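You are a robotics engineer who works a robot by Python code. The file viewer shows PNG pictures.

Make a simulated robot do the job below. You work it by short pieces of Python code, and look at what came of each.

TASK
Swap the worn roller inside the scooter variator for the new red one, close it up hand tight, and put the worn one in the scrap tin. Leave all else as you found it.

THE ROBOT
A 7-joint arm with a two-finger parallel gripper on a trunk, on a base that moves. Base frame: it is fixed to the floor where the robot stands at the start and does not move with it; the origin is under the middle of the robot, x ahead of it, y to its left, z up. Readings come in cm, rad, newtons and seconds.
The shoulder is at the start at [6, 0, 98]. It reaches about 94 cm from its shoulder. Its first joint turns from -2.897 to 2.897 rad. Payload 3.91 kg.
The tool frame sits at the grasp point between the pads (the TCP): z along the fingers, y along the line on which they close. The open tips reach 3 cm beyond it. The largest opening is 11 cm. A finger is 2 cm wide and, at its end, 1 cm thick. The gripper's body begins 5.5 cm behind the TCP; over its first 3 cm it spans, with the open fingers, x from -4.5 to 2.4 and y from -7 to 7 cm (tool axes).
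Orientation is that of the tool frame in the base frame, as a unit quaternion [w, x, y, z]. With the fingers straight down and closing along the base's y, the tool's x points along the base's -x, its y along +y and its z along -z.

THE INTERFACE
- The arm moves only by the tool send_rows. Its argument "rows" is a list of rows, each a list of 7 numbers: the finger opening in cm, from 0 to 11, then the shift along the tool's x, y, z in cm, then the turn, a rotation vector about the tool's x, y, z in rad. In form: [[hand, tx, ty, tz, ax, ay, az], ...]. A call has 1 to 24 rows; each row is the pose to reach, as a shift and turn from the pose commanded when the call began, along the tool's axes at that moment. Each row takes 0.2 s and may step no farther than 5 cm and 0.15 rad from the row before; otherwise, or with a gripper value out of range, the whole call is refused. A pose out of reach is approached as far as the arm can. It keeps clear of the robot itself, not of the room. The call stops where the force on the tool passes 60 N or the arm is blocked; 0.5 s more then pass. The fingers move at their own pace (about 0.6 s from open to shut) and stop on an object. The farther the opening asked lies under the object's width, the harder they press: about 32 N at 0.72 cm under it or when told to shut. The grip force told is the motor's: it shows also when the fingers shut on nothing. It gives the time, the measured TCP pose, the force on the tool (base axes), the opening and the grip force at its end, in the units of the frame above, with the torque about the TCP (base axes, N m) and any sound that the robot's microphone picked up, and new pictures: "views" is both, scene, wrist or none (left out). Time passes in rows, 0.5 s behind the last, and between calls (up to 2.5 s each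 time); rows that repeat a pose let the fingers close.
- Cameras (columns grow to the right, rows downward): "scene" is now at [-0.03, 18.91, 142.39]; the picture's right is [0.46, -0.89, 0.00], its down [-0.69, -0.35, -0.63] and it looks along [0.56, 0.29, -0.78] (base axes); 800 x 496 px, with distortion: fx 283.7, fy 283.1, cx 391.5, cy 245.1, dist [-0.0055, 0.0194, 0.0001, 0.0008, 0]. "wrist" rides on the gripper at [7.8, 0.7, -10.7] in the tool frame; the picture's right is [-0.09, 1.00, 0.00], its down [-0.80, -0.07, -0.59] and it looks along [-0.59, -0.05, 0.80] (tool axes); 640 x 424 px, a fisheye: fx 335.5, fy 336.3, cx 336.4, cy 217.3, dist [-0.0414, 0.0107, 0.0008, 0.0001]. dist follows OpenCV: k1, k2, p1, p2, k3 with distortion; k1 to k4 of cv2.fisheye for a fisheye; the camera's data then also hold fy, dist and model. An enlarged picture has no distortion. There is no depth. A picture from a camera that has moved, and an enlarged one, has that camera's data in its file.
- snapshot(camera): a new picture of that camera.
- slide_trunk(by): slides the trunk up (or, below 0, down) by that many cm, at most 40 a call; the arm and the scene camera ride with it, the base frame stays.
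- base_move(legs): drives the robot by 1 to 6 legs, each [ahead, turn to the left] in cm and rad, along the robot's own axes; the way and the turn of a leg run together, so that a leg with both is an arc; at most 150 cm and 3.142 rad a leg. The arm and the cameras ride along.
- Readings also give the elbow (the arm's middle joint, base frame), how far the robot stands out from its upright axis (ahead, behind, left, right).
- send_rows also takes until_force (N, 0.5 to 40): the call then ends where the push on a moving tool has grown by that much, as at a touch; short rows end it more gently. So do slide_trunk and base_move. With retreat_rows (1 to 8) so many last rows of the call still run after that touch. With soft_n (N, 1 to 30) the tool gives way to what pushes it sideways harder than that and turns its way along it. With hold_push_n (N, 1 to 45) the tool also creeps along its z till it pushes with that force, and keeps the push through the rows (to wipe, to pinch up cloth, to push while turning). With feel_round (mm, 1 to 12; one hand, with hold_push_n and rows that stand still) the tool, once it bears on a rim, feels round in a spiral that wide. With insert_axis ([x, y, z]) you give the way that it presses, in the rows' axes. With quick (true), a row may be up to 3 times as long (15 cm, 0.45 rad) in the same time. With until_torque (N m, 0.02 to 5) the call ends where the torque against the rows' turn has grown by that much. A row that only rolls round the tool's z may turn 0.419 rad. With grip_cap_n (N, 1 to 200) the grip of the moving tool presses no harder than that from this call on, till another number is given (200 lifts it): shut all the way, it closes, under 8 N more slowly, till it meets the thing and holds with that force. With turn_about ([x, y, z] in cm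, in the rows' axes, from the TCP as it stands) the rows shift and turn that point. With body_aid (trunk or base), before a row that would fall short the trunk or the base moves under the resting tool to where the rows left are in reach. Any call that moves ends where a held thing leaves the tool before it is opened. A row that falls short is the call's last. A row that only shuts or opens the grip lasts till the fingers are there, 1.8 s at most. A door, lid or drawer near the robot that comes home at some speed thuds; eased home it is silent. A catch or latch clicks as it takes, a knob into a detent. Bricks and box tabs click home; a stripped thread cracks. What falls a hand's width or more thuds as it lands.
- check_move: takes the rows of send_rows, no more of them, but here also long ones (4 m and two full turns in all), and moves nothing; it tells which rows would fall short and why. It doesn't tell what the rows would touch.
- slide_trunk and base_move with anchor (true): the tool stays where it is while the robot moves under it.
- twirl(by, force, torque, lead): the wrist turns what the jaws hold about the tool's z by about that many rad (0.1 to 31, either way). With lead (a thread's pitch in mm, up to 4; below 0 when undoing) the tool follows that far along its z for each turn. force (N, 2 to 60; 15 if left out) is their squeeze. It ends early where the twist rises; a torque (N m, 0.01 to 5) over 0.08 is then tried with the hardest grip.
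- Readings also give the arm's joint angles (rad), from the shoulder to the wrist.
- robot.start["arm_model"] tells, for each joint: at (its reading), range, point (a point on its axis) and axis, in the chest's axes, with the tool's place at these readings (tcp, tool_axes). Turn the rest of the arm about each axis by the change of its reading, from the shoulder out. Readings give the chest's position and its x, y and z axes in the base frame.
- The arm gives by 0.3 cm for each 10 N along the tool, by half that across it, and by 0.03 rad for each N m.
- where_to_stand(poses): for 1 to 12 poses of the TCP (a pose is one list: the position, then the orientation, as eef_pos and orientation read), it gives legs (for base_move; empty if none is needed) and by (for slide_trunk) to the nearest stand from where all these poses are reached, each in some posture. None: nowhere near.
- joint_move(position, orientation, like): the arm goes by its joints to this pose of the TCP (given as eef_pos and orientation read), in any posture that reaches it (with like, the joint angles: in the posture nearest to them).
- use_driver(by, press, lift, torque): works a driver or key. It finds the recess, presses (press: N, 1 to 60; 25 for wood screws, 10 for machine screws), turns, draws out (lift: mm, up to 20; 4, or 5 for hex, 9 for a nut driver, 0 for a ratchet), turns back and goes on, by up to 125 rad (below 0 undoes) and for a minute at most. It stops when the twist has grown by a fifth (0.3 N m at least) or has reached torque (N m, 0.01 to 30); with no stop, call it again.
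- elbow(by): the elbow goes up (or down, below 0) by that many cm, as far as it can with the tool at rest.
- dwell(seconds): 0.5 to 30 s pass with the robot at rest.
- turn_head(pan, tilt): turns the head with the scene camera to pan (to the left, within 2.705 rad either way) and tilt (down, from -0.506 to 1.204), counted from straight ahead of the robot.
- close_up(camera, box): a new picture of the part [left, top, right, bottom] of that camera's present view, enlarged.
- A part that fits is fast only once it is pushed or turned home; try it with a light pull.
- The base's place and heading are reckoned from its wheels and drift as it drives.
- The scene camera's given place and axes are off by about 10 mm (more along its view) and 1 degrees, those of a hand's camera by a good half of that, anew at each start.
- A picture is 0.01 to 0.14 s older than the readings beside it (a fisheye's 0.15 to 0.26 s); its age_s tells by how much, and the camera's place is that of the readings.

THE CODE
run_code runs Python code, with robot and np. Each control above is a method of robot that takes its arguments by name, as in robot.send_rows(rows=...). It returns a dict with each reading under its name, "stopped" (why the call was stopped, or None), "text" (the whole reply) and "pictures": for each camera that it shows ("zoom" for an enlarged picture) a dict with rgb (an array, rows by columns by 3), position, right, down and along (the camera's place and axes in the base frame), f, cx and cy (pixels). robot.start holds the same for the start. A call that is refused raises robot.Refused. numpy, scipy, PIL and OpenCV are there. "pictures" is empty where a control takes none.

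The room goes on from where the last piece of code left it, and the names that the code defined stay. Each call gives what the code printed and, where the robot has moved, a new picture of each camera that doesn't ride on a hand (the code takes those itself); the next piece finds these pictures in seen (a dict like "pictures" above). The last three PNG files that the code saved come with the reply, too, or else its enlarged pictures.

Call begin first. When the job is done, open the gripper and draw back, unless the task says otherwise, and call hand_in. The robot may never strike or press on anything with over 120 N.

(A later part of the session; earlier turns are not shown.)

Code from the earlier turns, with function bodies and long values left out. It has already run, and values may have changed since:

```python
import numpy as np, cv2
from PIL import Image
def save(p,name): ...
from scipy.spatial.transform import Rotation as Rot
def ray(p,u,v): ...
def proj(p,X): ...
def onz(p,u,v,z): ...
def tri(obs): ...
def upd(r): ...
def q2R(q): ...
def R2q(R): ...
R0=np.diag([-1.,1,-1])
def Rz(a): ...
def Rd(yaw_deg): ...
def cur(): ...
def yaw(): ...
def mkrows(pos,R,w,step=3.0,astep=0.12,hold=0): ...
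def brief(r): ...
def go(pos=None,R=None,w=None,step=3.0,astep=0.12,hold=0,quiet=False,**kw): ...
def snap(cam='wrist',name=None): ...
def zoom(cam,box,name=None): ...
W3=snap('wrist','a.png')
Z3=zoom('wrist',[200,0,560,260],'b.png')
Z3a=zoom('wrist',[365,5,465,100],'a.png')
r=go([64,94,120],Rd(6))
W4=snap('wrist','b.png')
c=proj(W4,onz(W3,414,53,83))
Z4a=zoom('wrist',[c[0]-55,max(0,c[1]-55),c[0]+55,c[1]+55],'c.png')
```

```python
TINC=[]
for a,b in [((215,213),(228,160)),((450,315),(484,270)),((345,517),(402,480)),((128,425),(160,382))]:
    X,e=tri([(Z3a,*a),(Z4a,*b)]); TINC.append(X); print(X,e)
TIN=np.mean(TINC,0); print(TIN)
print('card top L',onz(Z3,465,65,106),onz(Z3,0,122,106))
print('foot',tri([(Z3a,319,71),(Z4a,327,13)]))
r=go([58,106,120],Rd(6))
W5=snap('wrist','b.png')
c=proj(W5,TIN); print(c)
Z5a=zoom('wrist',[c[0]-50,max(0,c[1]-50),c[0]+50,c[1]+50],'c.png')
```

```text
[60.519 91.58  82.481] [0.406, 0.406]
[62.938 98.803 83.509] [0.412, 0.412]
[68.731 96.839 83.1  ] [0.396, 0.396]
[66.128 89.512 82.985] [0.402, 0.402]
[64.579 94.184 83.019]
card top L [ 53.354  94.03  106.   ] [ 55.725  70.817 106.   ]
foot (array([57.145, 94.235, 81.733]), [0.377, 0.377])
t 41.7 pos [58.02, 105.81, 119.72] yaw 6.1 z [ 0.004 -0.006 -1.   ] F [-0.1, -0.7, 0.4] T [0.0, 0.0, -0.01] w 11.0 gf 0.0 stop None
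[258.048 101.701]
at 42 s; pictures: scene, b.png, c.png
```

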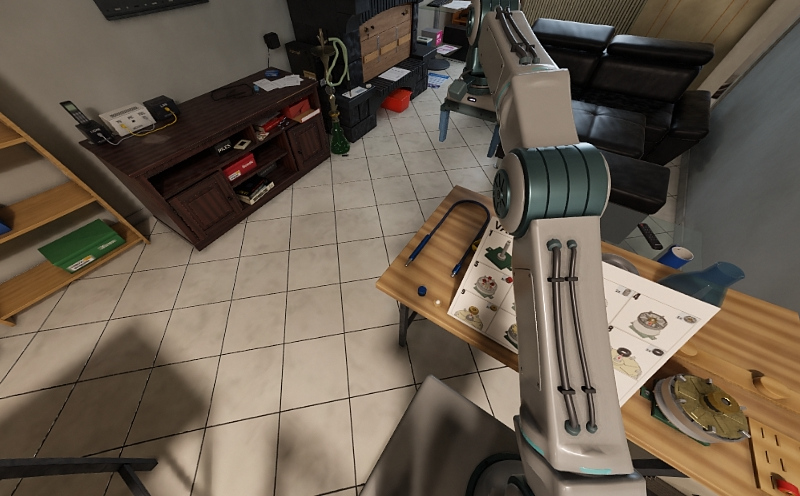

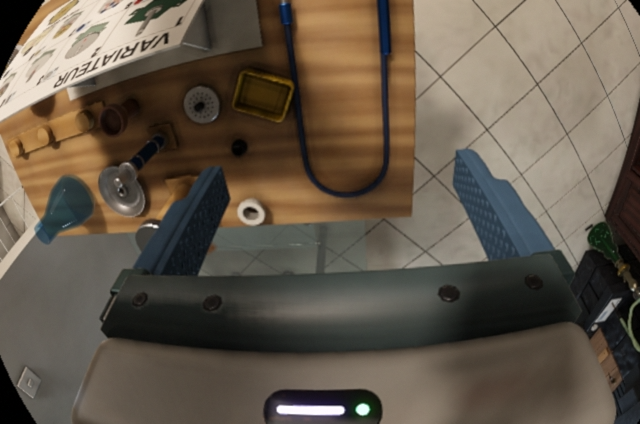

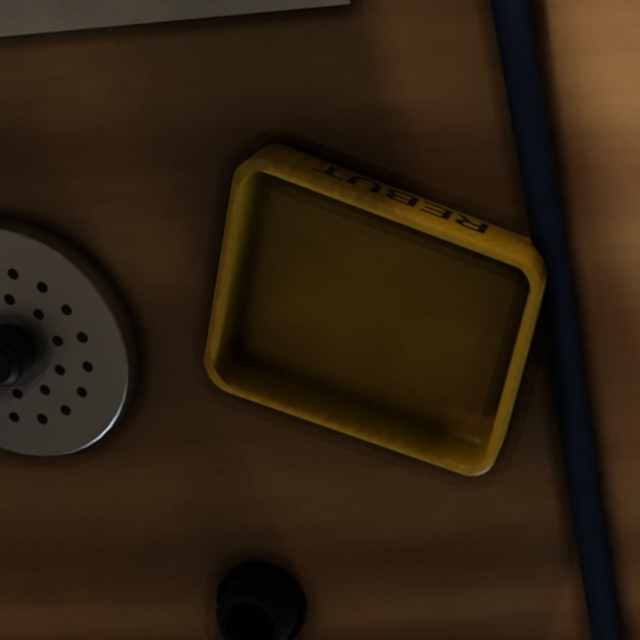

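```python
r=go([40,70,126],Rd(6))
r=upd(robot.base_move(legs=[[0,1.56],[-36,0],[0,-1.62]])); print(r['text'])
```

```text
t 44.9 pos [40.16, 70.19, 126.31] yaw 5.6 z [-0.002  0.004 -1.   ] F [-0.1, 1.6, 0.0] T [-0.03, 0.02, -0.01] w 11.0 gf 0.1 stop None
clock: 54.9
eef_pos: [43.16, 32.12, 126.22]
orientation: [0.0, -0.023, 1.0, 0.001]
ft_force: [-0.2, 0.1, 0.9]
wrist_torque: [0.03, 0.0, 0.01]
gripper_width: 11.0
gripper_force: 0.1
joint angles: [-0.531, -0.215, -0.318, 1.916, -0.066, 1.431, 0.23]
elbow: [9.45, 22.61, 147.76]
trunk travel left (down, up): [-54.5, 6.5]
robot x, y, heading: [6.55, 25.97, 0.046]
stands out: [41.7, 25.2, 27.9, 25.8]
chest position: [6.68, 26.09, 110.02]
chest axes: [[0.999, 0.0453, 0.0], [-0.0453, 0.999, 0.0], [0.0, 0.0, 1.0]]
head pan, tilt: [0.6, 0.892]
at 55 s; pictures: scene
```

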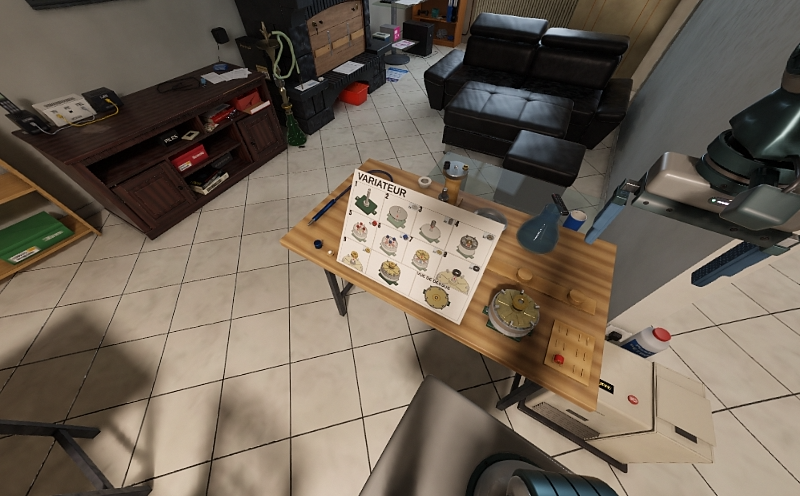

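```python
r=upd(robot.slide_trunk(by=-20)); brief(r)
r=upd(robot.turn_head(pan=0.0,tilt=0.8)); S1=r['pictures']['scene']; print(S1['position'])
for P in [[50.5,41.3,100],[50.5,41.3,86],[66,43,84],[66,57,84],[65,29,84],[47.5,27,82]]:
    print(P,robot.check_move(rows=mkrows(P,Rd(0),11,step=100,astep=3))['text'])
W6=snap('wrist','a.png')
```

```text
t 57.8 pos [43.26, 32.02, 106.13] yaw 2.6 z [ 0.  0. -1.] F [0.3, 0.5, 0.4] T [-0.02, 0.01, 0.03] w 11.0 gf 0.1 stop None
[  7.39  41.11 135.21]
[50.5, 41.3, 100] every row is in reach
[50.5, 41.3, 86] every row is in reach
[66, 43, 84] every row is in reach
[66, 57, 84] every row is in reach
[65, 29, 84] every row is in reach
[47.5, 27, 82] every row is in reach
at 59 s; pictures: scene, a.png
```

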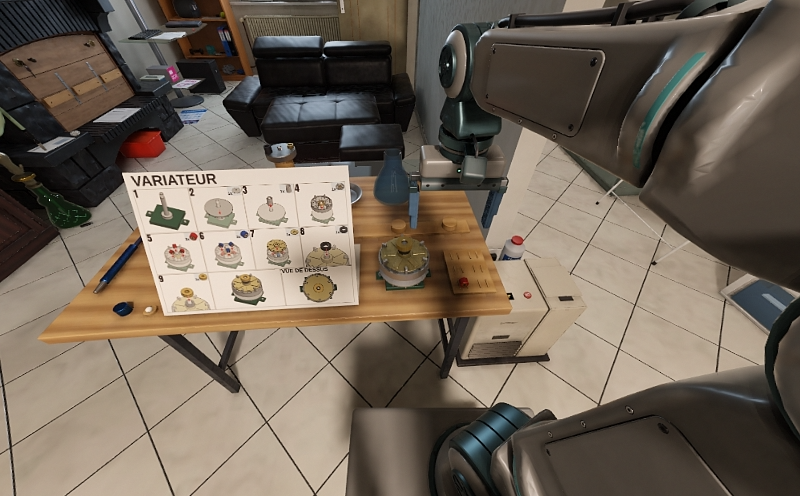

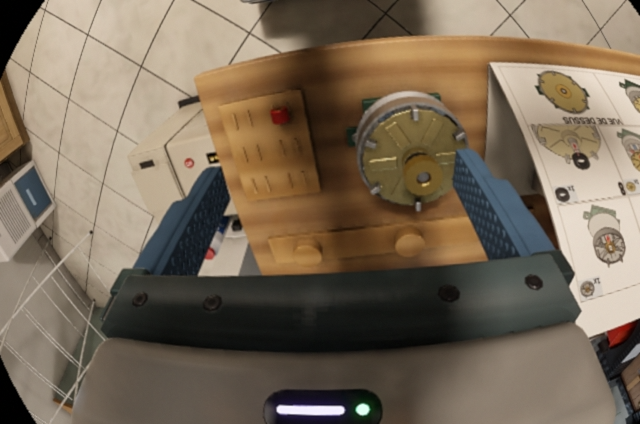

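```python
CAL=[]
def still(t=0.6): return upd(robot.dwell(seconds=t))
def zoom_at(cam,X,half,name=None,base=None):
    if base is None: base=snap(cam)
    c=proj(base,X); H,W=base['rgb'].shape[:2]
    hw=half; hh=half if cam=='wrist' else half*0.62
    cx=np.clip(c[0],hw,W-hw); cy=np.clip(c[1],hh,H-hh)
    z=zoom(cam,[cx-hw,cy-hh,cx+hw,cy+hh],name)
    z['tcp'],z['R']=cur()
    return z
V0=np.array([50.5,41.3,89.])
T0=np.array([51.5,25,80.5])
def calshot():
    still()
    b=snap('wrist'); b['tcp'],b['R']=cur()
    d=dict(raw=b,v=zoom_at('wrist',V0,85,base=b),t=zoom_at('wrist',T0,75,base=b))
    CAL.append(d); return d
calshot()
for P,y in [([50,34,104],0),([54,36,108],0),([50,34,106],40),([50,34,106],85),([48,32,106],-40),([50,33,107],-85)]:
    r=go(P,Rd(y))
    calshot()
r=go([50,34,106],Rd(0))
def sheet(ims,name,cols=4,size=400):
    rows=(len(ims)+cols-1)//cols
    S=np.zeros((rows*size,cols*size,3),np.uint8)
    for i,im in enumerate(ims):
        im=im['rgb'] if isinstance(im,dict) else im
        S[i//cols*size:(i//cols+1)*size,i%cols*size:(i%cols+1)*size]=cv2.resize(np.asarray(im).astype(np.uint8),(size,size),interpolation=cv2.INTER_AREA)
    Image.fromarray(S).save(name)
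sheet([c['v'] for c in CAL],'a.png'); sheet([c['t'] for c in CAL],'b.png')
for c in CAL:
    b=c['raw']; print(b['R'].T@(b['position']-b['tcp']), b['R'].T@b['along'], b['R'].T@b['right'])
```

```text
t 60.8 pos [50.13, 33.8, 104.0] yaw -0.1 z [-0.006  0.    -1.   ] F [0.5, -0.3, 0.0] T [0.01, -0.04, 0.0] w 11.0 gf 0.1 stop None
t 62.4 pos [54.03, 36.09, 108.02] yaw -0.2 z [ 0.004  0.002 -1.   ] F [-0.2, 0.0, 0.4] T [0.0, -0.02, -0.02] w 11.0 gf 0.1 stop None
t 64.6 pos [49.87, 34.16, 106.09] yaw 40.1 z [-0.002 -0.001 -1.   ] F [-0.2, -0.8, -0.2] T [0.0, 0.01, -0.01] w 11.0 gf 0.1 stop None
t 67.0 pos [50.01, 33.93, 106.02] yaw 85.4 z [-0.001 -0.001 -1.   ] F [0.3, 0.7, 0.4] T [-0.03, 0.0, 0.05] w 11.0 gf 0.2 stop None
t 71.8 pos [47.88, 31.88, 106.04] yaw -40.3 z [-0.003 -0.003 -1.   ] F [0.5, 0.6, 0.6] T [-0.01, -0.02, -0.03] w 11.0 gf 0.1 stop None
t 74.1 pos [50.0, 33.01, 106.8] yaw -85.2 z [ 0.003  0.    -1.   ] F [-0.1, 0.3, -0.1] T [-0.01, 0.0, 0.0] w 11.0 gf 0.0 stop None
t 77.7 pos [50.24, 34.02, 105.99] yaw -0.0 z [ 0.002  0.008 -1.   ] F [-0.2, 0.6, -0.8] T [0.0, -0.01, 0.01] w 11.0 gf 0.1 stop None
[  7.591   0.81  -10.68 ] [-0.591 -0.054  0.805] [-0.093  0.996 -0.001]
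[  7.774   0.904 -10.549] [-0.592 -0.052  0.804] [-0.089  0.996 -0.001]
[  7.82   0.67 -10.65] [-0.592 -0.052  0.804] [-0.088  0.996  0.   ]
[  7.769   0.492 -10.525] [-0.592 -0.052  0.804] [-0.086  0.996  0.001]
[  7.867   0.662 -10.628] [-0.591 -0.052  0.805] [-0.088  0.996 -0.   ]
[  7.69    0.799 -10.54 ] [-0.595 -0.051  0.803] [-0.087  0.996 -0.001]
[  7.888   0.855 -10.657] [-0.592 -0.054  0.804] [-0.089  0.996  0.002]
at 78 s; pictures: scene, a.png, b.png
```

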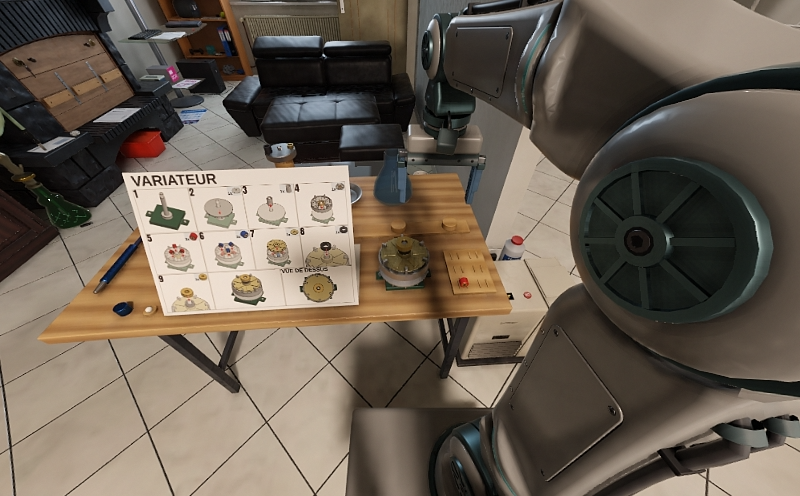

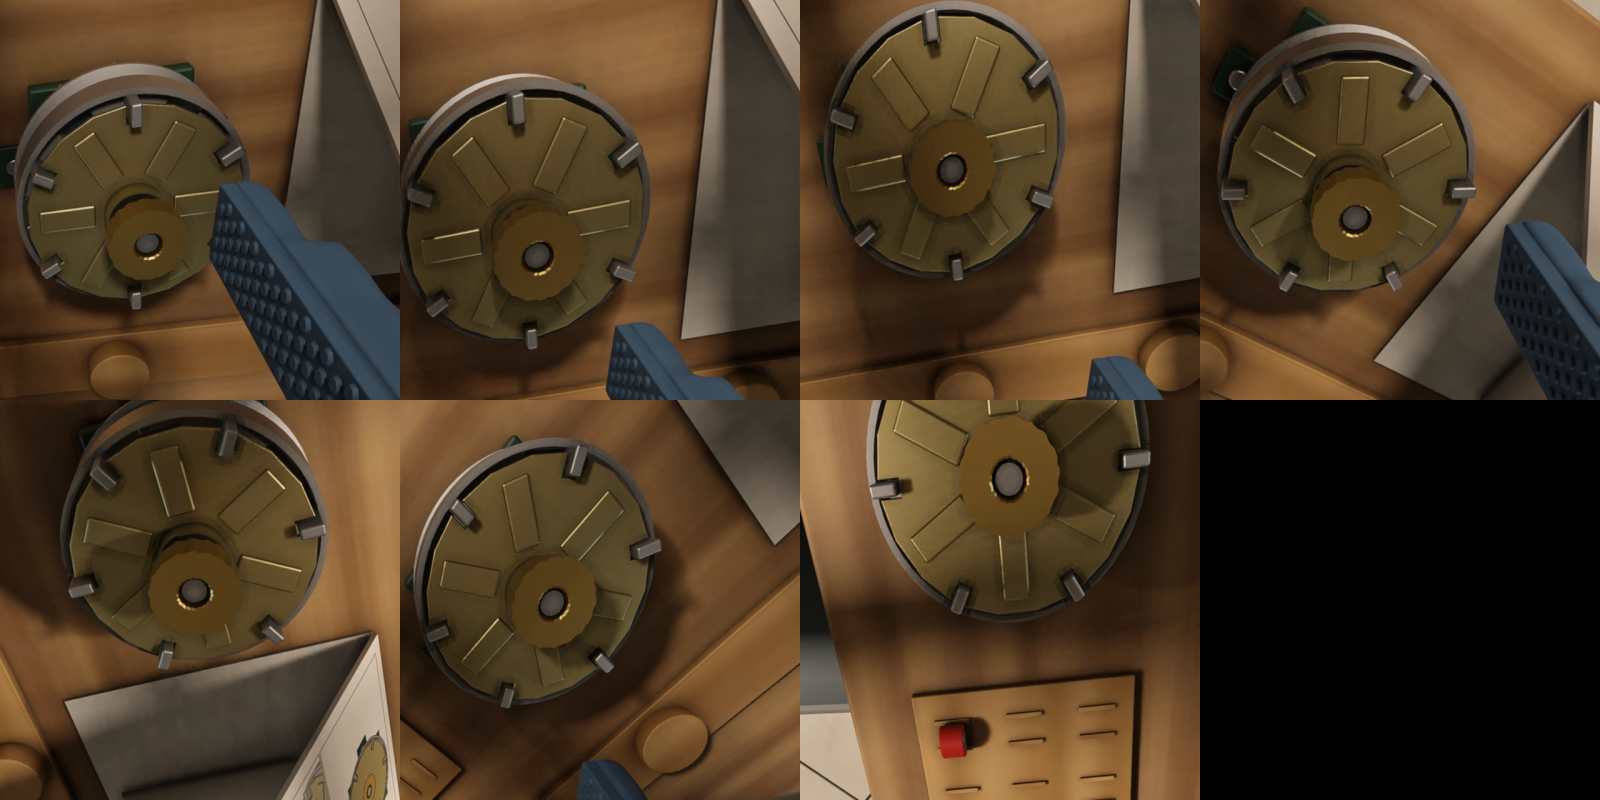

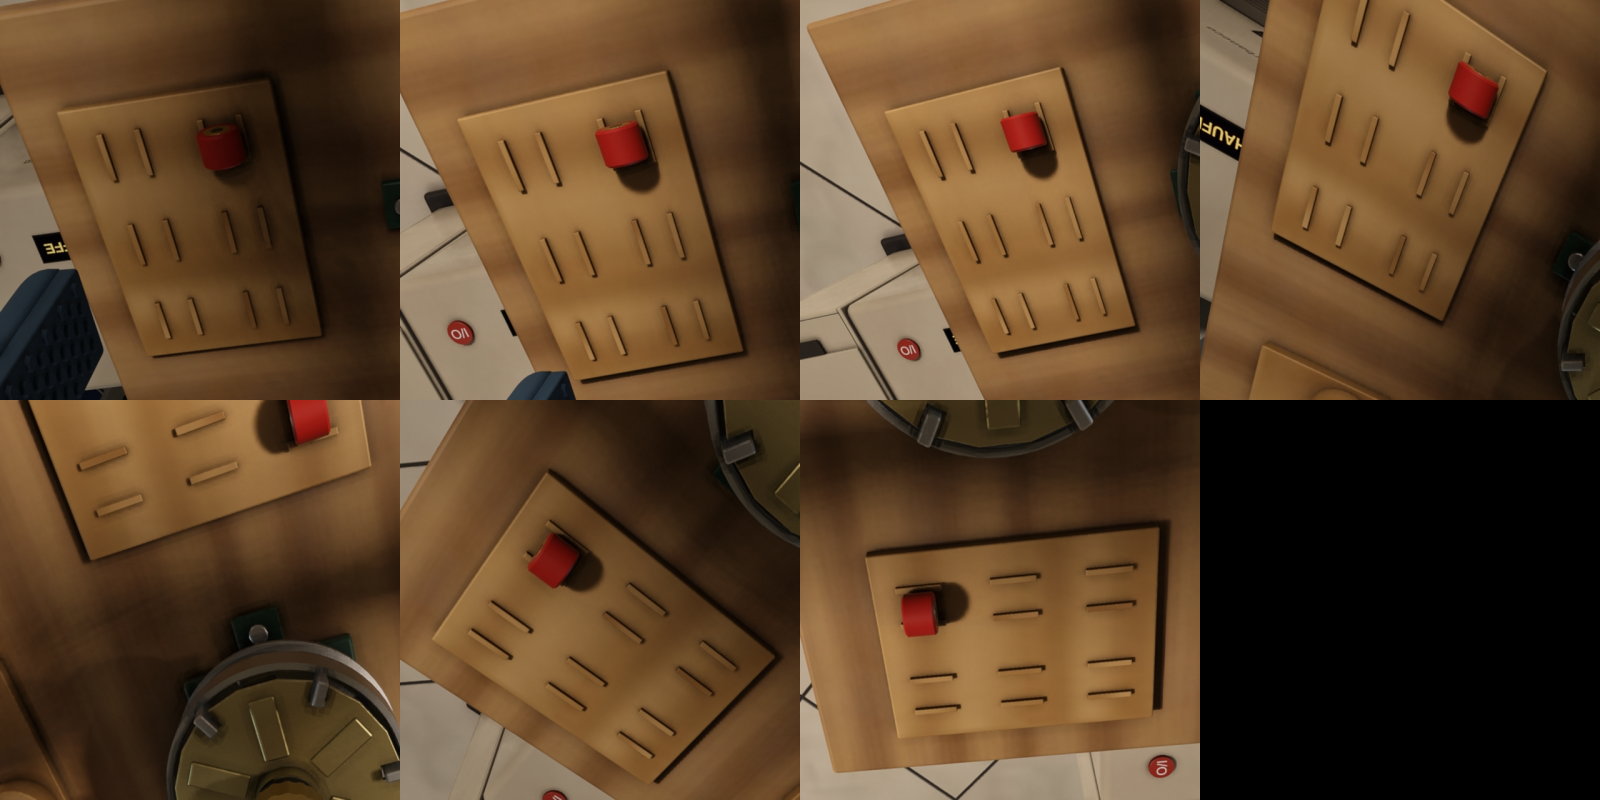

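```python
from scipy.optimize import least_squares
def loc(i,u,v): return ((u-(i%4)*400+0.5)*1.6-0.5,(v-(i//4)*400+0.5)*1.6-0.5)
PTS={'shaft':('v',{0:(147.5,243.5),1:(537,257),2:(952,169),3:(1355,217),4:(194,591),5:(552,603),6:(1009,479)}),
'foot':('v',{1:(681,339),2:(1114,292),3:(1374,360),4:(65,701),5:(775,545)}),
'A':('t',{0:(271,78),1:(667,71),2:(1061,68),3:(1546,71),4:(371,466),5:(549,472),6:(866,556)}),
'B':('t',{0:(58,111),1:(458,118),2:(885,111),5:(433,637),6:(898,738)}),
'C':('t',{0:(321,336),1:(742,350),2:(1134,326),3:(1441,317),4:(91,559),5:(775,657),6:(1159,527)}),
'D':('t',{0:(153,355),1:(582,379),2:(999,352),3:(1273,233),5:(652,780),6:(1152,712)})}
def camR(p): return np.stack([p['right'],p['down'],p['along']],1)
Cn=np.mean([c['raw']['R'].T@camR(c['raw']) for c in CAL],0); U,_,Vt=np.linalg.svd(Cn); Cn=U@Vt
tn=np.mean([c['raw']['R'].T@(c['raw']['position']-c['raw']['tcp']) for c in CAL],0); print(tn)
def corr(p,raw,x,mode='cam'):
    # corrected copy of picture p (taken together with raw)
    Rc=camR(raw); rel=Rc.T@camR(p)
    if mode=='cam': Rt=Rc@Cn.T; pos=np.array(raw['position'])
    else: Rt=raw['R']; pos=raw['tcp']+Rt@tn
    Rn=Rt@Rot.from_rotvec(x[3:6]).as_matrix()@Cn@rel
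    q=dict(p); q['position']=pos+Rt@x[:3]; q['right'],q['down'],q['along']=Rn.T
    return q
names=list(PTS)
def fit(mode):
    X0=[tri([(CAL[i][PTS[n][0]],*loc(i,*uv)) for i,uv in PTS[n][1].items()])[0] for n in names]
    def res(x):
        out=[]
        for j,n in enumerate(names):
            k,ob=PTS[n]
            for i,uv in ob.items():
                q=corr(CAL[i][k],CAL[i]['raw'],x,mode); o,d=ray(q,*loc(i,*uv)); X=x[6+3*j:9+3*j]
                out+=list(np.cross(X-o,d))
        return np.array(out+list(x[:3]*0.05/0.5)+list(x[3:6]*0.05/0.01))
    x0=np.r_[np.zeros(6),np.ravel(X0)]
    s=least_squares(res,x0)
    print(mode,'rms0',np.sqrt(np.mean(res(x0)[:-6]**2)*3),'rms',np.sqrt(np.mean(s.fun[:-6]**2)*3),s.x[:6]); print(s.x[6:].reshape(-1,3))
    return s.x
xc=fit('cam'); xe=fit('eef')
```

```text
[  7.771   0.742 -10.604]
cam rms0 0.3256678726318486 rms 0.10912140527711424 [-0.329  0.013 -0.395  0.013  0.003 -0.002]
[[50.583 39.38  91.734]
 [60.53  51.173 80.596]
 [45.037 27.805 81.009]
 [45.965 18.184 81.415]
 [58.429 29.131 81.074]
 [59.383 19.716 81.148]]
eef rms0 0.3114017479462828 rms 0.09421964433599113 [-0.089  0.116 -0.329  0.014  0.002  0.001]
[[50.497 39.529 91.173]
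 [60.62  51.482 79.95 ]
 [44.819 27.741 80.31 ]
 [45.77  17.847 80.608]
 [58.447 29.062 80.402]
 [59.375 19.495 80.522]]
at 78 s; pictures: none, as the robot has not moved
```

```python
r=go([46,30,100],Rd(0),w=0,hold=4)
still(); Fw0=snap('wrist'); Fz0=zoom('wrist',[280,110,420,290],'a.png'); Fz0['tcp'],Fz0['R']=cur()
Fs0=zoom_at('scene',cur()[0]+[0,0,3],70,'b.png')
r=go(None,None,w=4,hold=4)
still(); Fz4=zoom('wrist',[250,110,450,290],'c.png');Fz4['tcp'],Fz4['R']=cur()
```

```text
t 79.2 pos [46.0, 30.07, 100.23] yaw 0.1 z [-0.004 -0.    -1.   ] F [0.0, -0.3, -0.7] T [0.03, 0.03, 0.01] w 0.0 gf 18.5 stop None
t 81.2 pos [46.01, 30.09, 100.23] yaw 0.1 z [-0.004 -0.    -1.   ] F [0.2, 0.1, -0.2] T [-0.01, 0.03, 0.02] w 3.99 gf 0.1 stop None
at 82 s; pictures: scene, a.png, b.png, c.png
```

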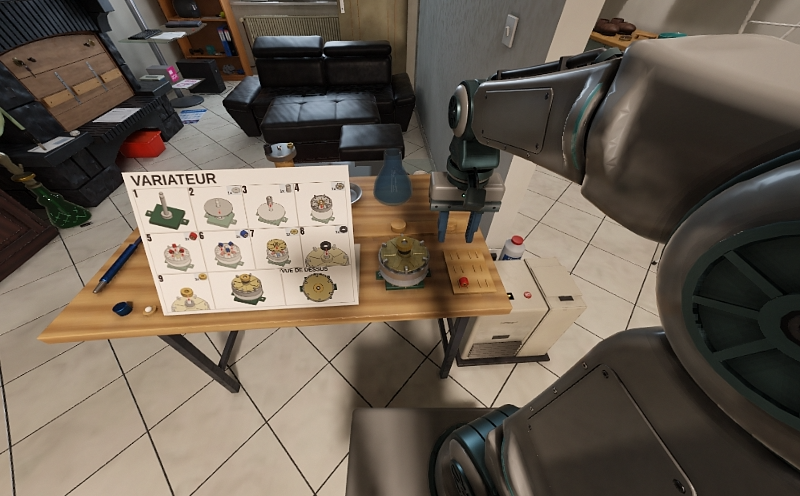

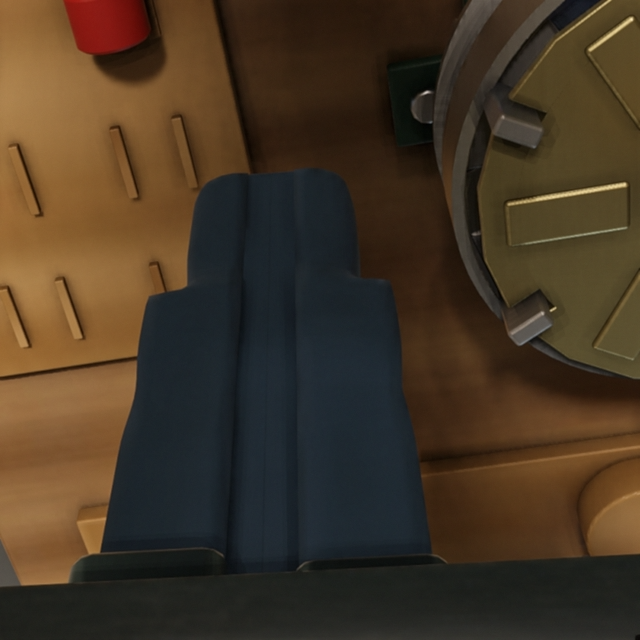

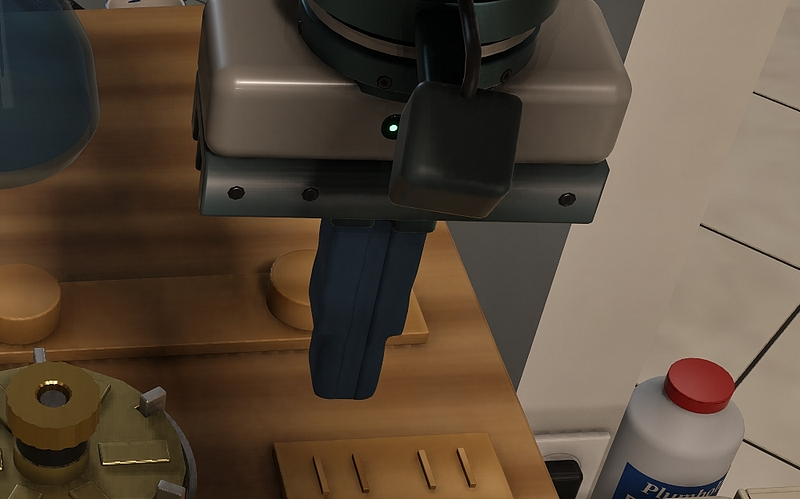

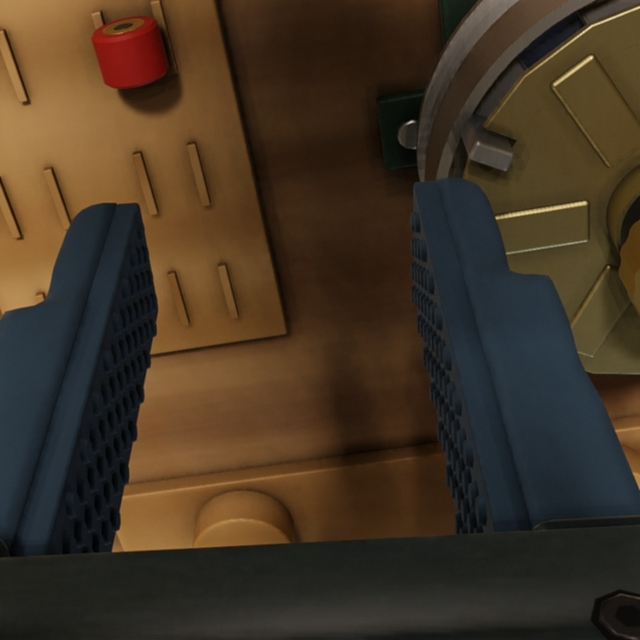

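```python
r=go(None,None,w=8,hold=4); still(); Fw8=snap('wrist'); Fz8=zoom('wrist',[200,90,500,290],'a.png')
def toolcam(p,raw,x):
    rel=camR(raw).T@camR(p); Rn=Rot.from_rotvec(x[3:6]).as_matrix()@Cn@rel
    q=dict(p); q['position']=tn+x[:3]; q['right'],q['down'],q['along']=Rn.T; return q
print(camR(Fw0),camR(Fz0),camR(Fz4))
for x in (np.zeros(6),xc[:6],xe[:6]):
    q=toolcam(Fz4,Fw0,x)
    out=[]
    for uv in [(137,204),(415,183),(157,310),(412,290)]:
        out.append(onz(q,*uv,3.0))
    print(np.array(out), onz(toolcam(Fz0,Fw0,x),272,172,3.0))
```

```text
t 83.2 pos [46.01, 30.1, 100.22] yaw 0.1 z [-0.004 -0.    -1.   ] F [0.0, 0.4, 0.5] T [0.0, 0.01, 0.02] w 7.98 gf 0.0 stop None
[[ 0.087  0.804  0.588]
 [ 0.996 -0.071 -0.05 ]
 [ 0.001  0.59  -0.807]] [[ 0.087  0.804  0.588]
 [ 0.996 -0.071 -0.05 ]
 [ 0.001  0.59  -0.807]] [[ 0.087  0.804  0.588]
 [ 0.996 -0.071 -0.051]
 [ 0.001  0.59  -0.807]]
[[ 1.19  -1.904  3.   ]
 [ 1.165  2.272  3.   ]
 [-0.709 -1.902  3.   ]
 [-0.694  2.218  3.   ]] [1.21  0.194 3.   ]
[[ 0.699 -2.14   3.   ]
 [ 0.708  2.157  3.   ]
 [-1.254 -2.133  3.   ]
 [-1.197  2.104  3.   ]] [0.736 0.023 3.   ]
[[ 0.961 -2.062  3.   ]
 [ 0.963  2.217  3.   ]
 [-0.984 -2.06   3.   ]
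 [-0.934  2.159  3.   ]] [0.995 0.092 3.   ]
at 84 s; pictures: scene, a.png
```

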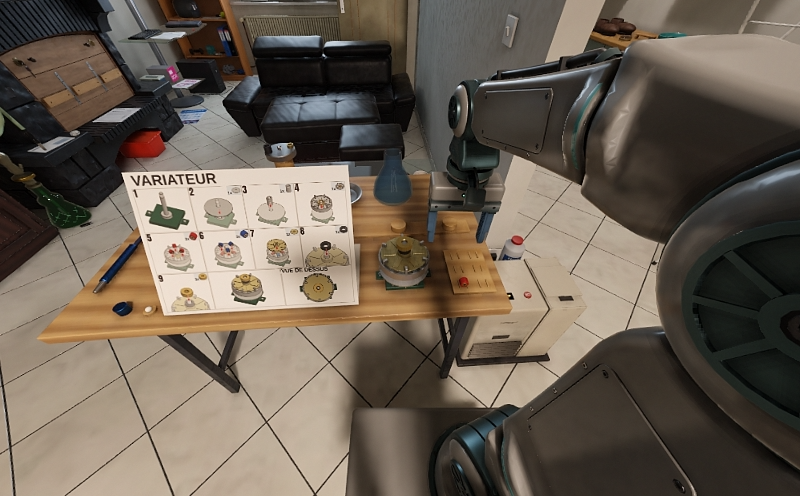

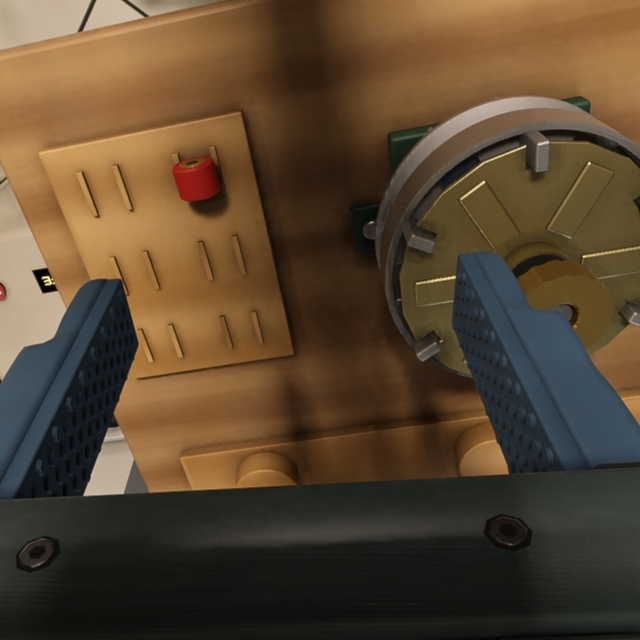

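```python
def toolpose(raw,mode='mix'):
    Rt1=camR(raw)@Cn.T; p1=np.array(raw['position'])-Rt1@tn
    if mode=='cam': return p1,Rt1
    if mode=='eef': return raw['tcp'],raw['R']
    return (p1+raw['tcp'])/2,Rot.from_matrix([Rt1,raw['R']]).mean().as_matrix()
def corr(p,raw,x,mode='mix'):
    pt,Rt=toolpose(raw,mode); rel=camR(raw).T@camR(p)
    Rn=Rt@Rot.from_rotvec(x[3:6]).as_matrix()@Cn@rel
    q=dict(p); q['position']=pt+Rt@(tn+x[:3]); q['right'],q['down'],q['along']=Rn.T
    return q
FOB=[(Fz4,Fw0,(137,204),1,-1,4),(Fz4,Fw0,(415,183),1,1,4),(Fz4,Fw0,(157,310),-1,-1,4),(Fz4,Fw0,(412,290),-1,1,4),
(Fz8,Fw8,(121,279),1,-1,7.98),(Fz8,Fw8,(458,255),1,1,7.98),(Fz8,Fw8,(139,345),-1,-1,7.98),(Fz8,Fw8,(453,325),-1,1,7.98)]
def fit2(mode):
    X0=xe[6:]
    def res(x):
        out=[]
        for j,n in enumerate(names):
            k,ob=PTS[n]
            for i,uv in ob.items():
                q=corr(CAL[i][k],CAL[i]['raw'],x,mode); o,d=ray(q,*loc(i,*uv)); X=x[8+3*j:11+3*j]
                out+=list(np.cross(X-o,d))
        n1=len(out)
        for p,raw,uv,sx,sy,w in FOB:
            o,d=ray(toolcam(p,raw,x),*uv); out+=list(3*np.cross(np.array([sx*x[6],sy*(w/2+x[7]),3.0])-o,d))
        res.n1=n1
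        return np.array(out+list(x[:3]*0.1/0.5)+list(x[3:6]*0.1/0.01))
    s=least_squares(res,np.r_[xe[:6],1,0,X0])
    print(mode,'rms',np.sqrt(np.mean(s.fun[:res.n1]**2)*3),np.sqrt(np.mean(s.fun[res.n1:-6]**2)*3)/3,s.x[:8]); print(s.x[8:].reshape(-1,3))
    return s.x
for m in('cam','eef','mix'): xm=fit2(m)
HE=xm[:6].copy()
def wshot(X=None,half=80,name=None,box=None,wait=0.6):
    if wait: still(wait)
    b=snap('wrist'); b['tcp'],b['R']=cur(); bc=corr(b,b,HE)
    if X is None and box is None:
        if name: save(b,name)
        return bc
    if box is None:
        c=proj(bc,X); cx=np.clip(c[0],half,640-half); cy=np.clip(c[1],half,424-half); box=[cx-half,cy-half,cx+half,cy+half]
    z=zoom('wrist',box,name); z['tcp'],z['R']=b['tcp'],b['R']
    q=corr(z,b,HE); q['raw']=b; q['tool']=toolcam(z,b,HE); return q
V=np.array([50.5,39.5,91.3])
r=go([48,39.5,99],Rd(0),w=6)
N1=wshot(V-[0,0,2],85,'a.png')
Sv=zoom_at('scene',V-[0,0,4],45,'b.png')
```

```text
cam rms 0.11021315641031411 0.02807012043897152 [-0.24  -0.039  0.014  0.012  0.001 -0.003  0.951  0.07 ]
[[50.576 39.389 91.264]
 [60.526 51.2   80.195]
 [45.036 27.792 80.568]
 [45.969 18.179 81.005]
 [58.438 29.131 80.661]
 [59.393 19.716 80.75 ]]
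eef rms 0.09677911850413358 0.030044682305311685 [-0.205 -0.033 -0.182  0.011  0.005 -0.002  0.96   0.107]
[[50.488 39.477 91.121]
 [60.613 51.529 79.727]
 [44.842 27.733 80.172]
 [45.816 17.846 80.423]
 [58.45  29.085 80.245]
 [59.4   19.529 80.333]]
mix rms 0.08345380506506145 0.028398095977065305 [-0.224 -0.036 -0.084  0.011  0.003 -0.002  0.955  0.089]
[[50.532 39.433 91.191]
 [60.571 51.367 79.953]
 [44.938 27.762 80.364]
 [45.892 18.01  80.707]
 [58.445 29.107 80.448]
 [59.398 19.621 80.536]]
t 85.2 pos [47.75, 39.53, 98.78] yaw 0.1 z [ 0.002 -0.004 -1.   ] F [-0.7, -0.4, 0.8] T [0.0, -0.01, -0.01] w 6.01 gf 0.0 stop None
at 86 s; pictures: scene, a.png, b.png
```

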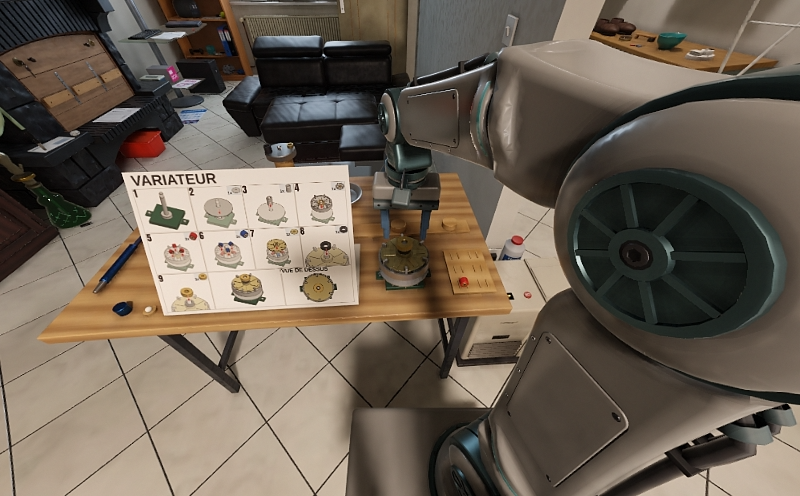

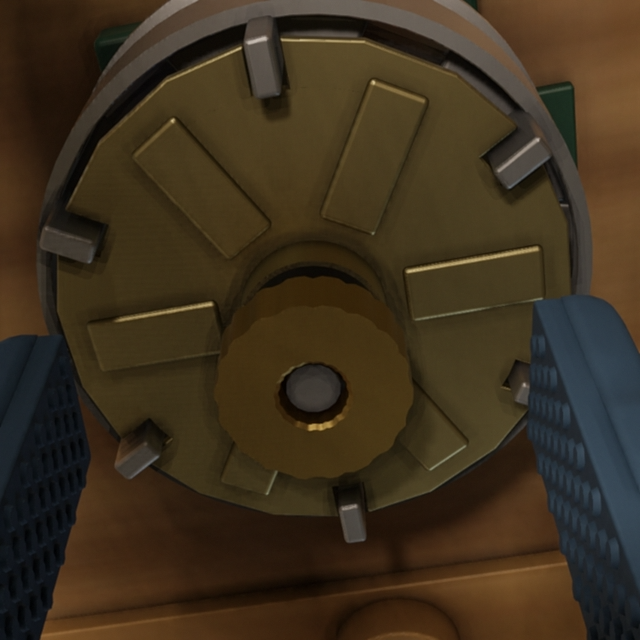

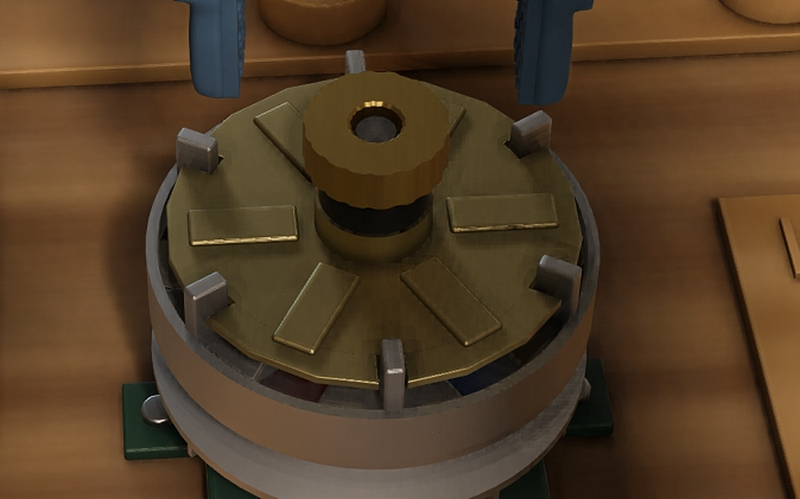

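```python
def Rt_(yaw_deg,pitch_deg):  # pitch>0: fingers point forward
    return Rz(np.radians(yaw_deg))@Rot.from_rotvec([0,-np.radians(pitch_deg),0]).as_matrix()@R0
r=go([39,39.5,96],Rt_(0,15),w=11)
r=go([39,39.5,90],Rt_(0,35),w=11)
N2=wshot(V-[0,0,4],95,'a.png')
print(N2['position'])
N2b=wshot(V-[0,0,1.5],50,'b.png')
```

```text
t 87.0 pos [39.18, 39.28, 95.97] yaw -0.1 z [ 0.258 -0.    -0.966] F [-0.3, -0.5, 0.0] T [-0.02, -0.01, 0.01] w 10.98 gf 0.0 stop None
t 88.2 pos [39.0, 39.65, 91.48] yaw 0.1 z [ 0.507  0.002 -0.862] F [-0.7, 1.3, -0.2] T [0.0, 0.02, -0.01] w 10.98 gf 0.1 stop None
   !! out of reach, approached as far as the arm can: row 3 (row 3: joint 4 at its end (1 is at the shoulder); short by 1.4 cm and 0.087 rad)
[27.062 40.295 96.949]
at 89 s; pictures: scene, a.png, b.png
```

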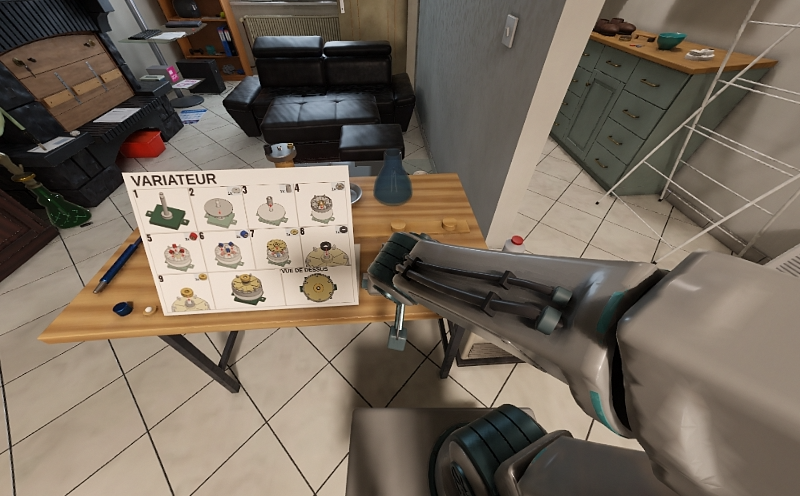

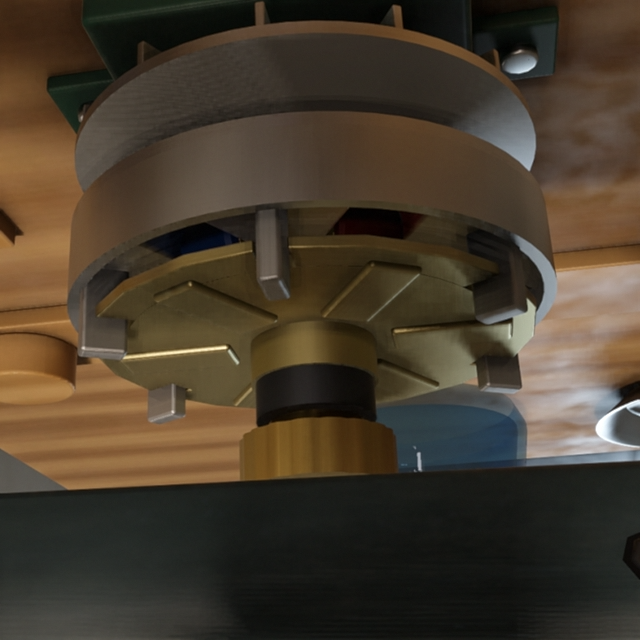

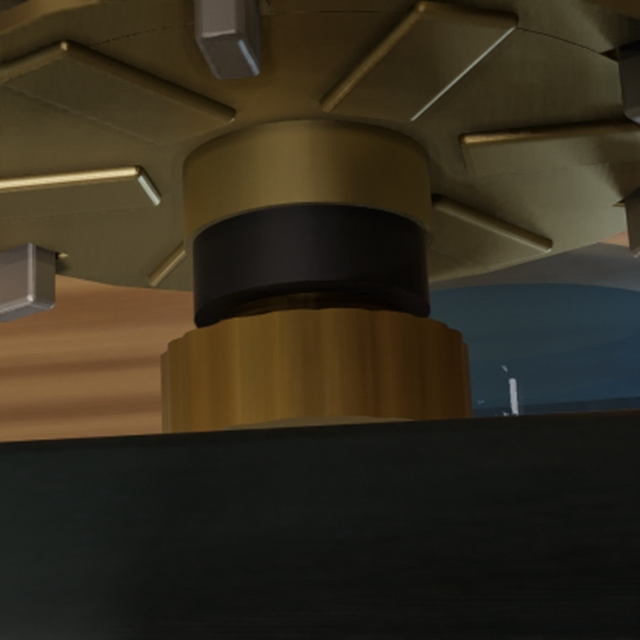

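```python
def raddist(p,u,v,C):
    o,d=ray(p,u,v); d2=d[:2]/np.linalg.norm(d[:2]); w=np.array(C[:2])-o[:2]; return d2[0]*w[1]-d2[1]*w[0]
def oncyl(p,u,v,C,rad):
    o,d=ray(p,u,v); w=o[:2]-np.array(C[:2]); a=d[:2]@d[:2]; b=2*w@d[:2]; c=w@w-rad**2
    t=(-b-np.sqrt(b*b-4*a*c))/(2*a); return o+t*d
C=np.array([50.53,39.45])
print('nut',raddist(N2b,162,390,C),raddist(N2b,470,380,C))
print('spacer',raddist(N2b,194,280,C),raddist(N2b,429,270,C))
print('hub',raddist(N2b,184,200,C),raddist(N2b,432,190,C))
print('body',raddist(N2,70,260,C),raddist(N2,553,250,C))
for n,u,v,rad in [('hub bot',308,120,1.3),('hub top',310,205,1.3),('sp top',312,283,1.2),('nut bot',315,308,1.6),('nut top',317,415,1.6)]:
    print(n,oncyl(N2b,u,v,C,rad))
print('rim',oncyl(N2,310,201,C,5.6),oncyl(N2,310,112,C,5.6),'plate edge',oncyl(N2,315,246,C,5.1))
def overlay(p,circles=(),pts=(),name='a.png',lines=(),scale=1):
    im=np.ascontiguousarray(np.asarray(p['rgb']).astype(np.uint8)).copy()
    if scale!=1: im=cv2.resize(im,None,fx=scale,fy=scale,interpolation=cv2.INTER_CUBIC)
    S=lambda uv:(np.asarray(uv)+0.5)*scale-0.5
    for c,rad in circles:
        a=np.linspace(0,2*np.pi,72,endpoint=False); P=np.array(c)+rad*np.stack([np.cos(a),np.sin(a),0*a],1)
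        for u,v in S(proj(p,P)): cv2.circle(im,(int(round(u)),int(round(v))),1,(0,255,0),-1)
    for X in pts:
        u,v=S(proj(p,X)); cv2.drawMarker(im,(int(round(u)),int(round(v))),(0,255,255),cv2.MARKER_CROSS,10,1)
    for A,B in lines:
        a=S(proj(p,A)); b=S(proj(p,B)); cv2.line(im,tuple(int(round(t)) for t in a),tuple(int(round(t)) for t in b),(255,0,255),1)
    if name: Image.fromarray(im).save(name)
    return im
print(tri([(N1,265,77),(N2,277,291)]),tri([(N1,62,243),(N2,101,354)]),tri([(N1,353,522),(N2,165,417)]))
r=go([42,39.5,98],Rt_(0,10),w=6)
r=go([50.5,39.45,97],Rd(0),w=6)
N3=wshot(V-[0,0,1],70,'b.png')
```

```text
nut 1.810159022475863 -1.753114671917603
spacer 1.410402157849854 -1.3724779520817236
hub 1.5079077773506873 -1.4755120766135317
body 5.787080180960336 -5.755454331844326
hub bot [49.232 39.524 87.879]
hub top [49.231 39.501 88.922]
sp top [49.33  39.478 89.816]
nut bot [48.931 39.513 90.232]
nut top [48.93  39.48  91.427]
rim [44.936 39.698 87.145] [44.94  39.784 85.13 ] plate edge [45.438 39.736 87.865]
(array([45.628, 38.945, 88.683]), [0.01, 0.01]) (array([48.331, 34.822, 88.725]), [0.041, 0.041]) (array([54.341, 37.61 , 88.89 ]), [2.437, 2.437])
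t 90.4 pos [41.79, 39.57, 98.06] yaw -0.0 z [ 0.169  0.006 -0.986] F [0.7, 0.3, 0.6] T [0.04, -0.01, -0.04] w 5.99 gf 0.1 stop None
t 91.4 pos [50.54, 39.46, 97.09] yaw 0.1 z [ 0.002 -0.002 -1.   ] F [-0.2, 0.4, 0.0] T [0.04, 0.01, 0.0] w 5.99 gf 0.0 stop None
at 92 s; pictures: scene, b.png
```

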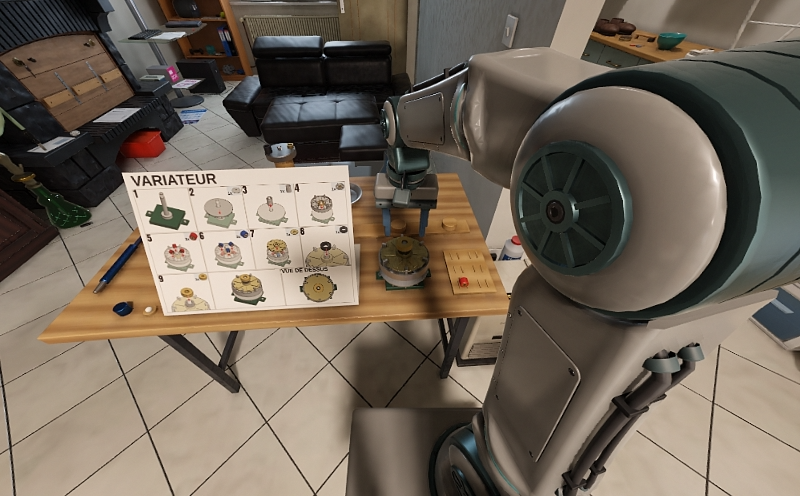

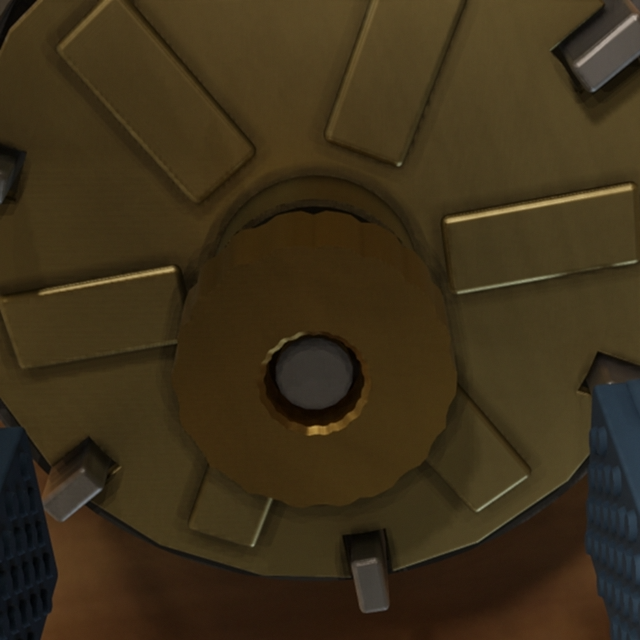

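```python
print(onz(N3,316,384,91.5),onz(N1,313,396,91.5),tri([(N3,316,384),(N1,313,396)]))
overlay(N3,[([50.53,39.45,91.5],1.8),([50.53,39.45,91.5],0.7),([50.53,39.45,87.95],1.5)],name='a.png')
r=go([50.5,39.45,95.5],Rd(0),w=0,hold=3)
r=go([50.5,39.45,93.5],Rd(0),w=0,step=0.1,until_force=2)
print(r['text'])
r=still(0.5); brief(r)
r=go([50.5,39.45,97],Rd(0),w=0)
```

```text
[50.544 39.5   91.5  ] [50.437 39.416 91.5  ] (array([51.055, 39.411, 90.413]), [0.043, 0.043])
t 92.8 pos [50.54, 39.45, 95.42] yaw 0.1 z [-0.004 -0.004 -1.   ] F [-0.7, -0.4, -0.1] T [0.03, -0.03, -0.01] w 0.01 gf 24.2 stop None
t 95.8 pos [50.62, 39.4, 94.45] yaw 0.1 z [-0.004 -0.004 -1.   ] F [-0.3, 0.2, 0.2] T [0.04, -0.01, 0.01] w 0.01 gf 24.9 stop stopped in row 13: the force on the tool changed by as much as was asked; the commanded pose now lies on the row's line, as far along as the tool got
clock: 95.8
eef_pos: [50.62, 39.4, 94.45]
orientation: [-0.002, -0.001, 1.0, -0.002]
ft_force: [-0.3, 0.2, 0.2]
wrist_torque: [0.04, -0.01, 0.01]
gripper_width: 0.01
gripper_force: 24.9
joint angles: [-0.475, 0.096, -0.201, 1.946, 0.021, 1.105, 0.307]
elbow: [19.54, 29.16, 127.66]
joints allow a turn about the tool's z of: [2.618, -3.316]
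trunk travel left (down, up): [-34.5, 26.5]
robot x, y, heading: [6.55, 25.97, 0.046]
stands out: [49.7, 25.2, 25.8, 25.8]
chest position: [6.58, 26.16, 89.96]
chest axes: [[0.999, 0.0453, 0.0], [-0.0453, 0.999, -0.0001], [0.0, 0.0001, 1.0]]
head pan, tilt: [0.0, 0.799]
stopped in row 13: the force on the tool changed by as much as was asked; the commanded pose now lies on the row's line, as far along as the tool got
t 96.4 pos [50.46, 39.35, 94.44] yaw 0.1 z [-0.004 -0.004 -1.   ] F [0.0, 0.5, -0.2] T [-0.02, 0.0, 0.02] w 0.01 gf 24.9 stop None
t 97.2 pos [50.56, 39.41, 97.03] yaw -0.5 z [ 0.004  0.006 -1.   ] F [0.4, 0.5, -0.4] T [0.03, 0.02, 0.0] w 0.01 gf 25.0 stop None
at 97 s; pictures: scene, a.png
```

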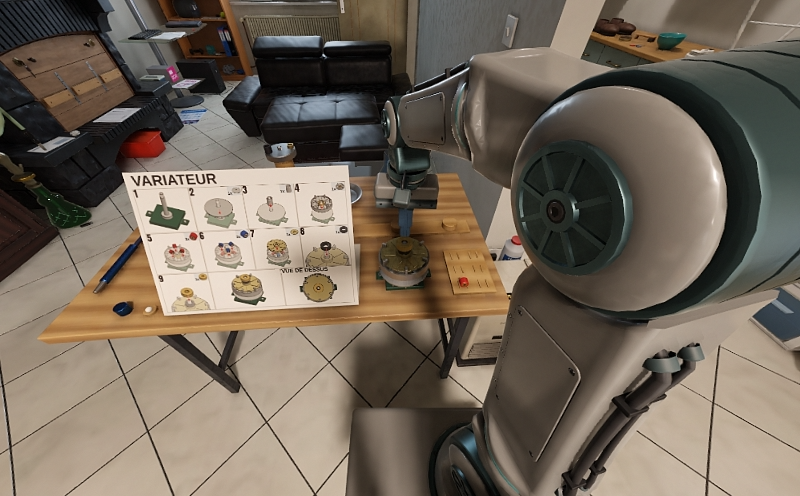

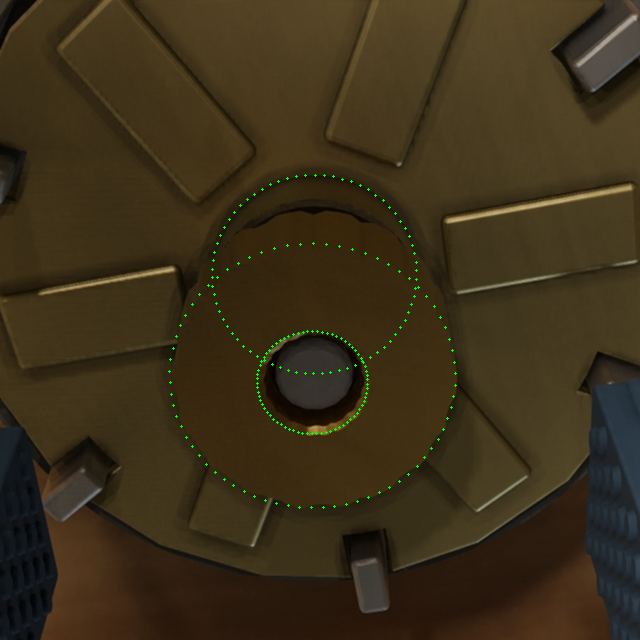

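```python
V=np.array([50.52,39.43,91.45])
r=go([55,33,100],Rd(0),w=11)
r=go([63,33,98],Rd(0),w=11)
Ra=wshot(box=[180,20,500,290],name='a.png')
r=go([66,26,94],Rd(0),w=11)
Rb=wshot(box=[240,20,600,290],name='b.png')
```

```text
t 98.2 pos [55.13, 32.9, 100.05] yaw -0.0 z [ 0.002  0.002 -1.   ] F [-0.1, -1.2, -0.8] T [-0.03, -0.03, -0.03] w 10.99 gf 0.1 stop None
t 99.2 pos [62.95, 33.21, 97.9] yaw -0.0 z [ 0.  0. -1.] F [-0.3, 0.4, 0.3] T [0.0, -0.03, -0.01] w 10.99 gf 0.0 stop None
t 100.8 pos [66.0, 25.95, 94.14] yaw 0.1 z [-0.002 -0.004 -1.   ] F [0.4, 0.3, 1.2] T [-0.03, 0.0, 0.0] w 10.99 gf 0.0 stop None
at 101 s; pictures: scene, a.png, b.png
```

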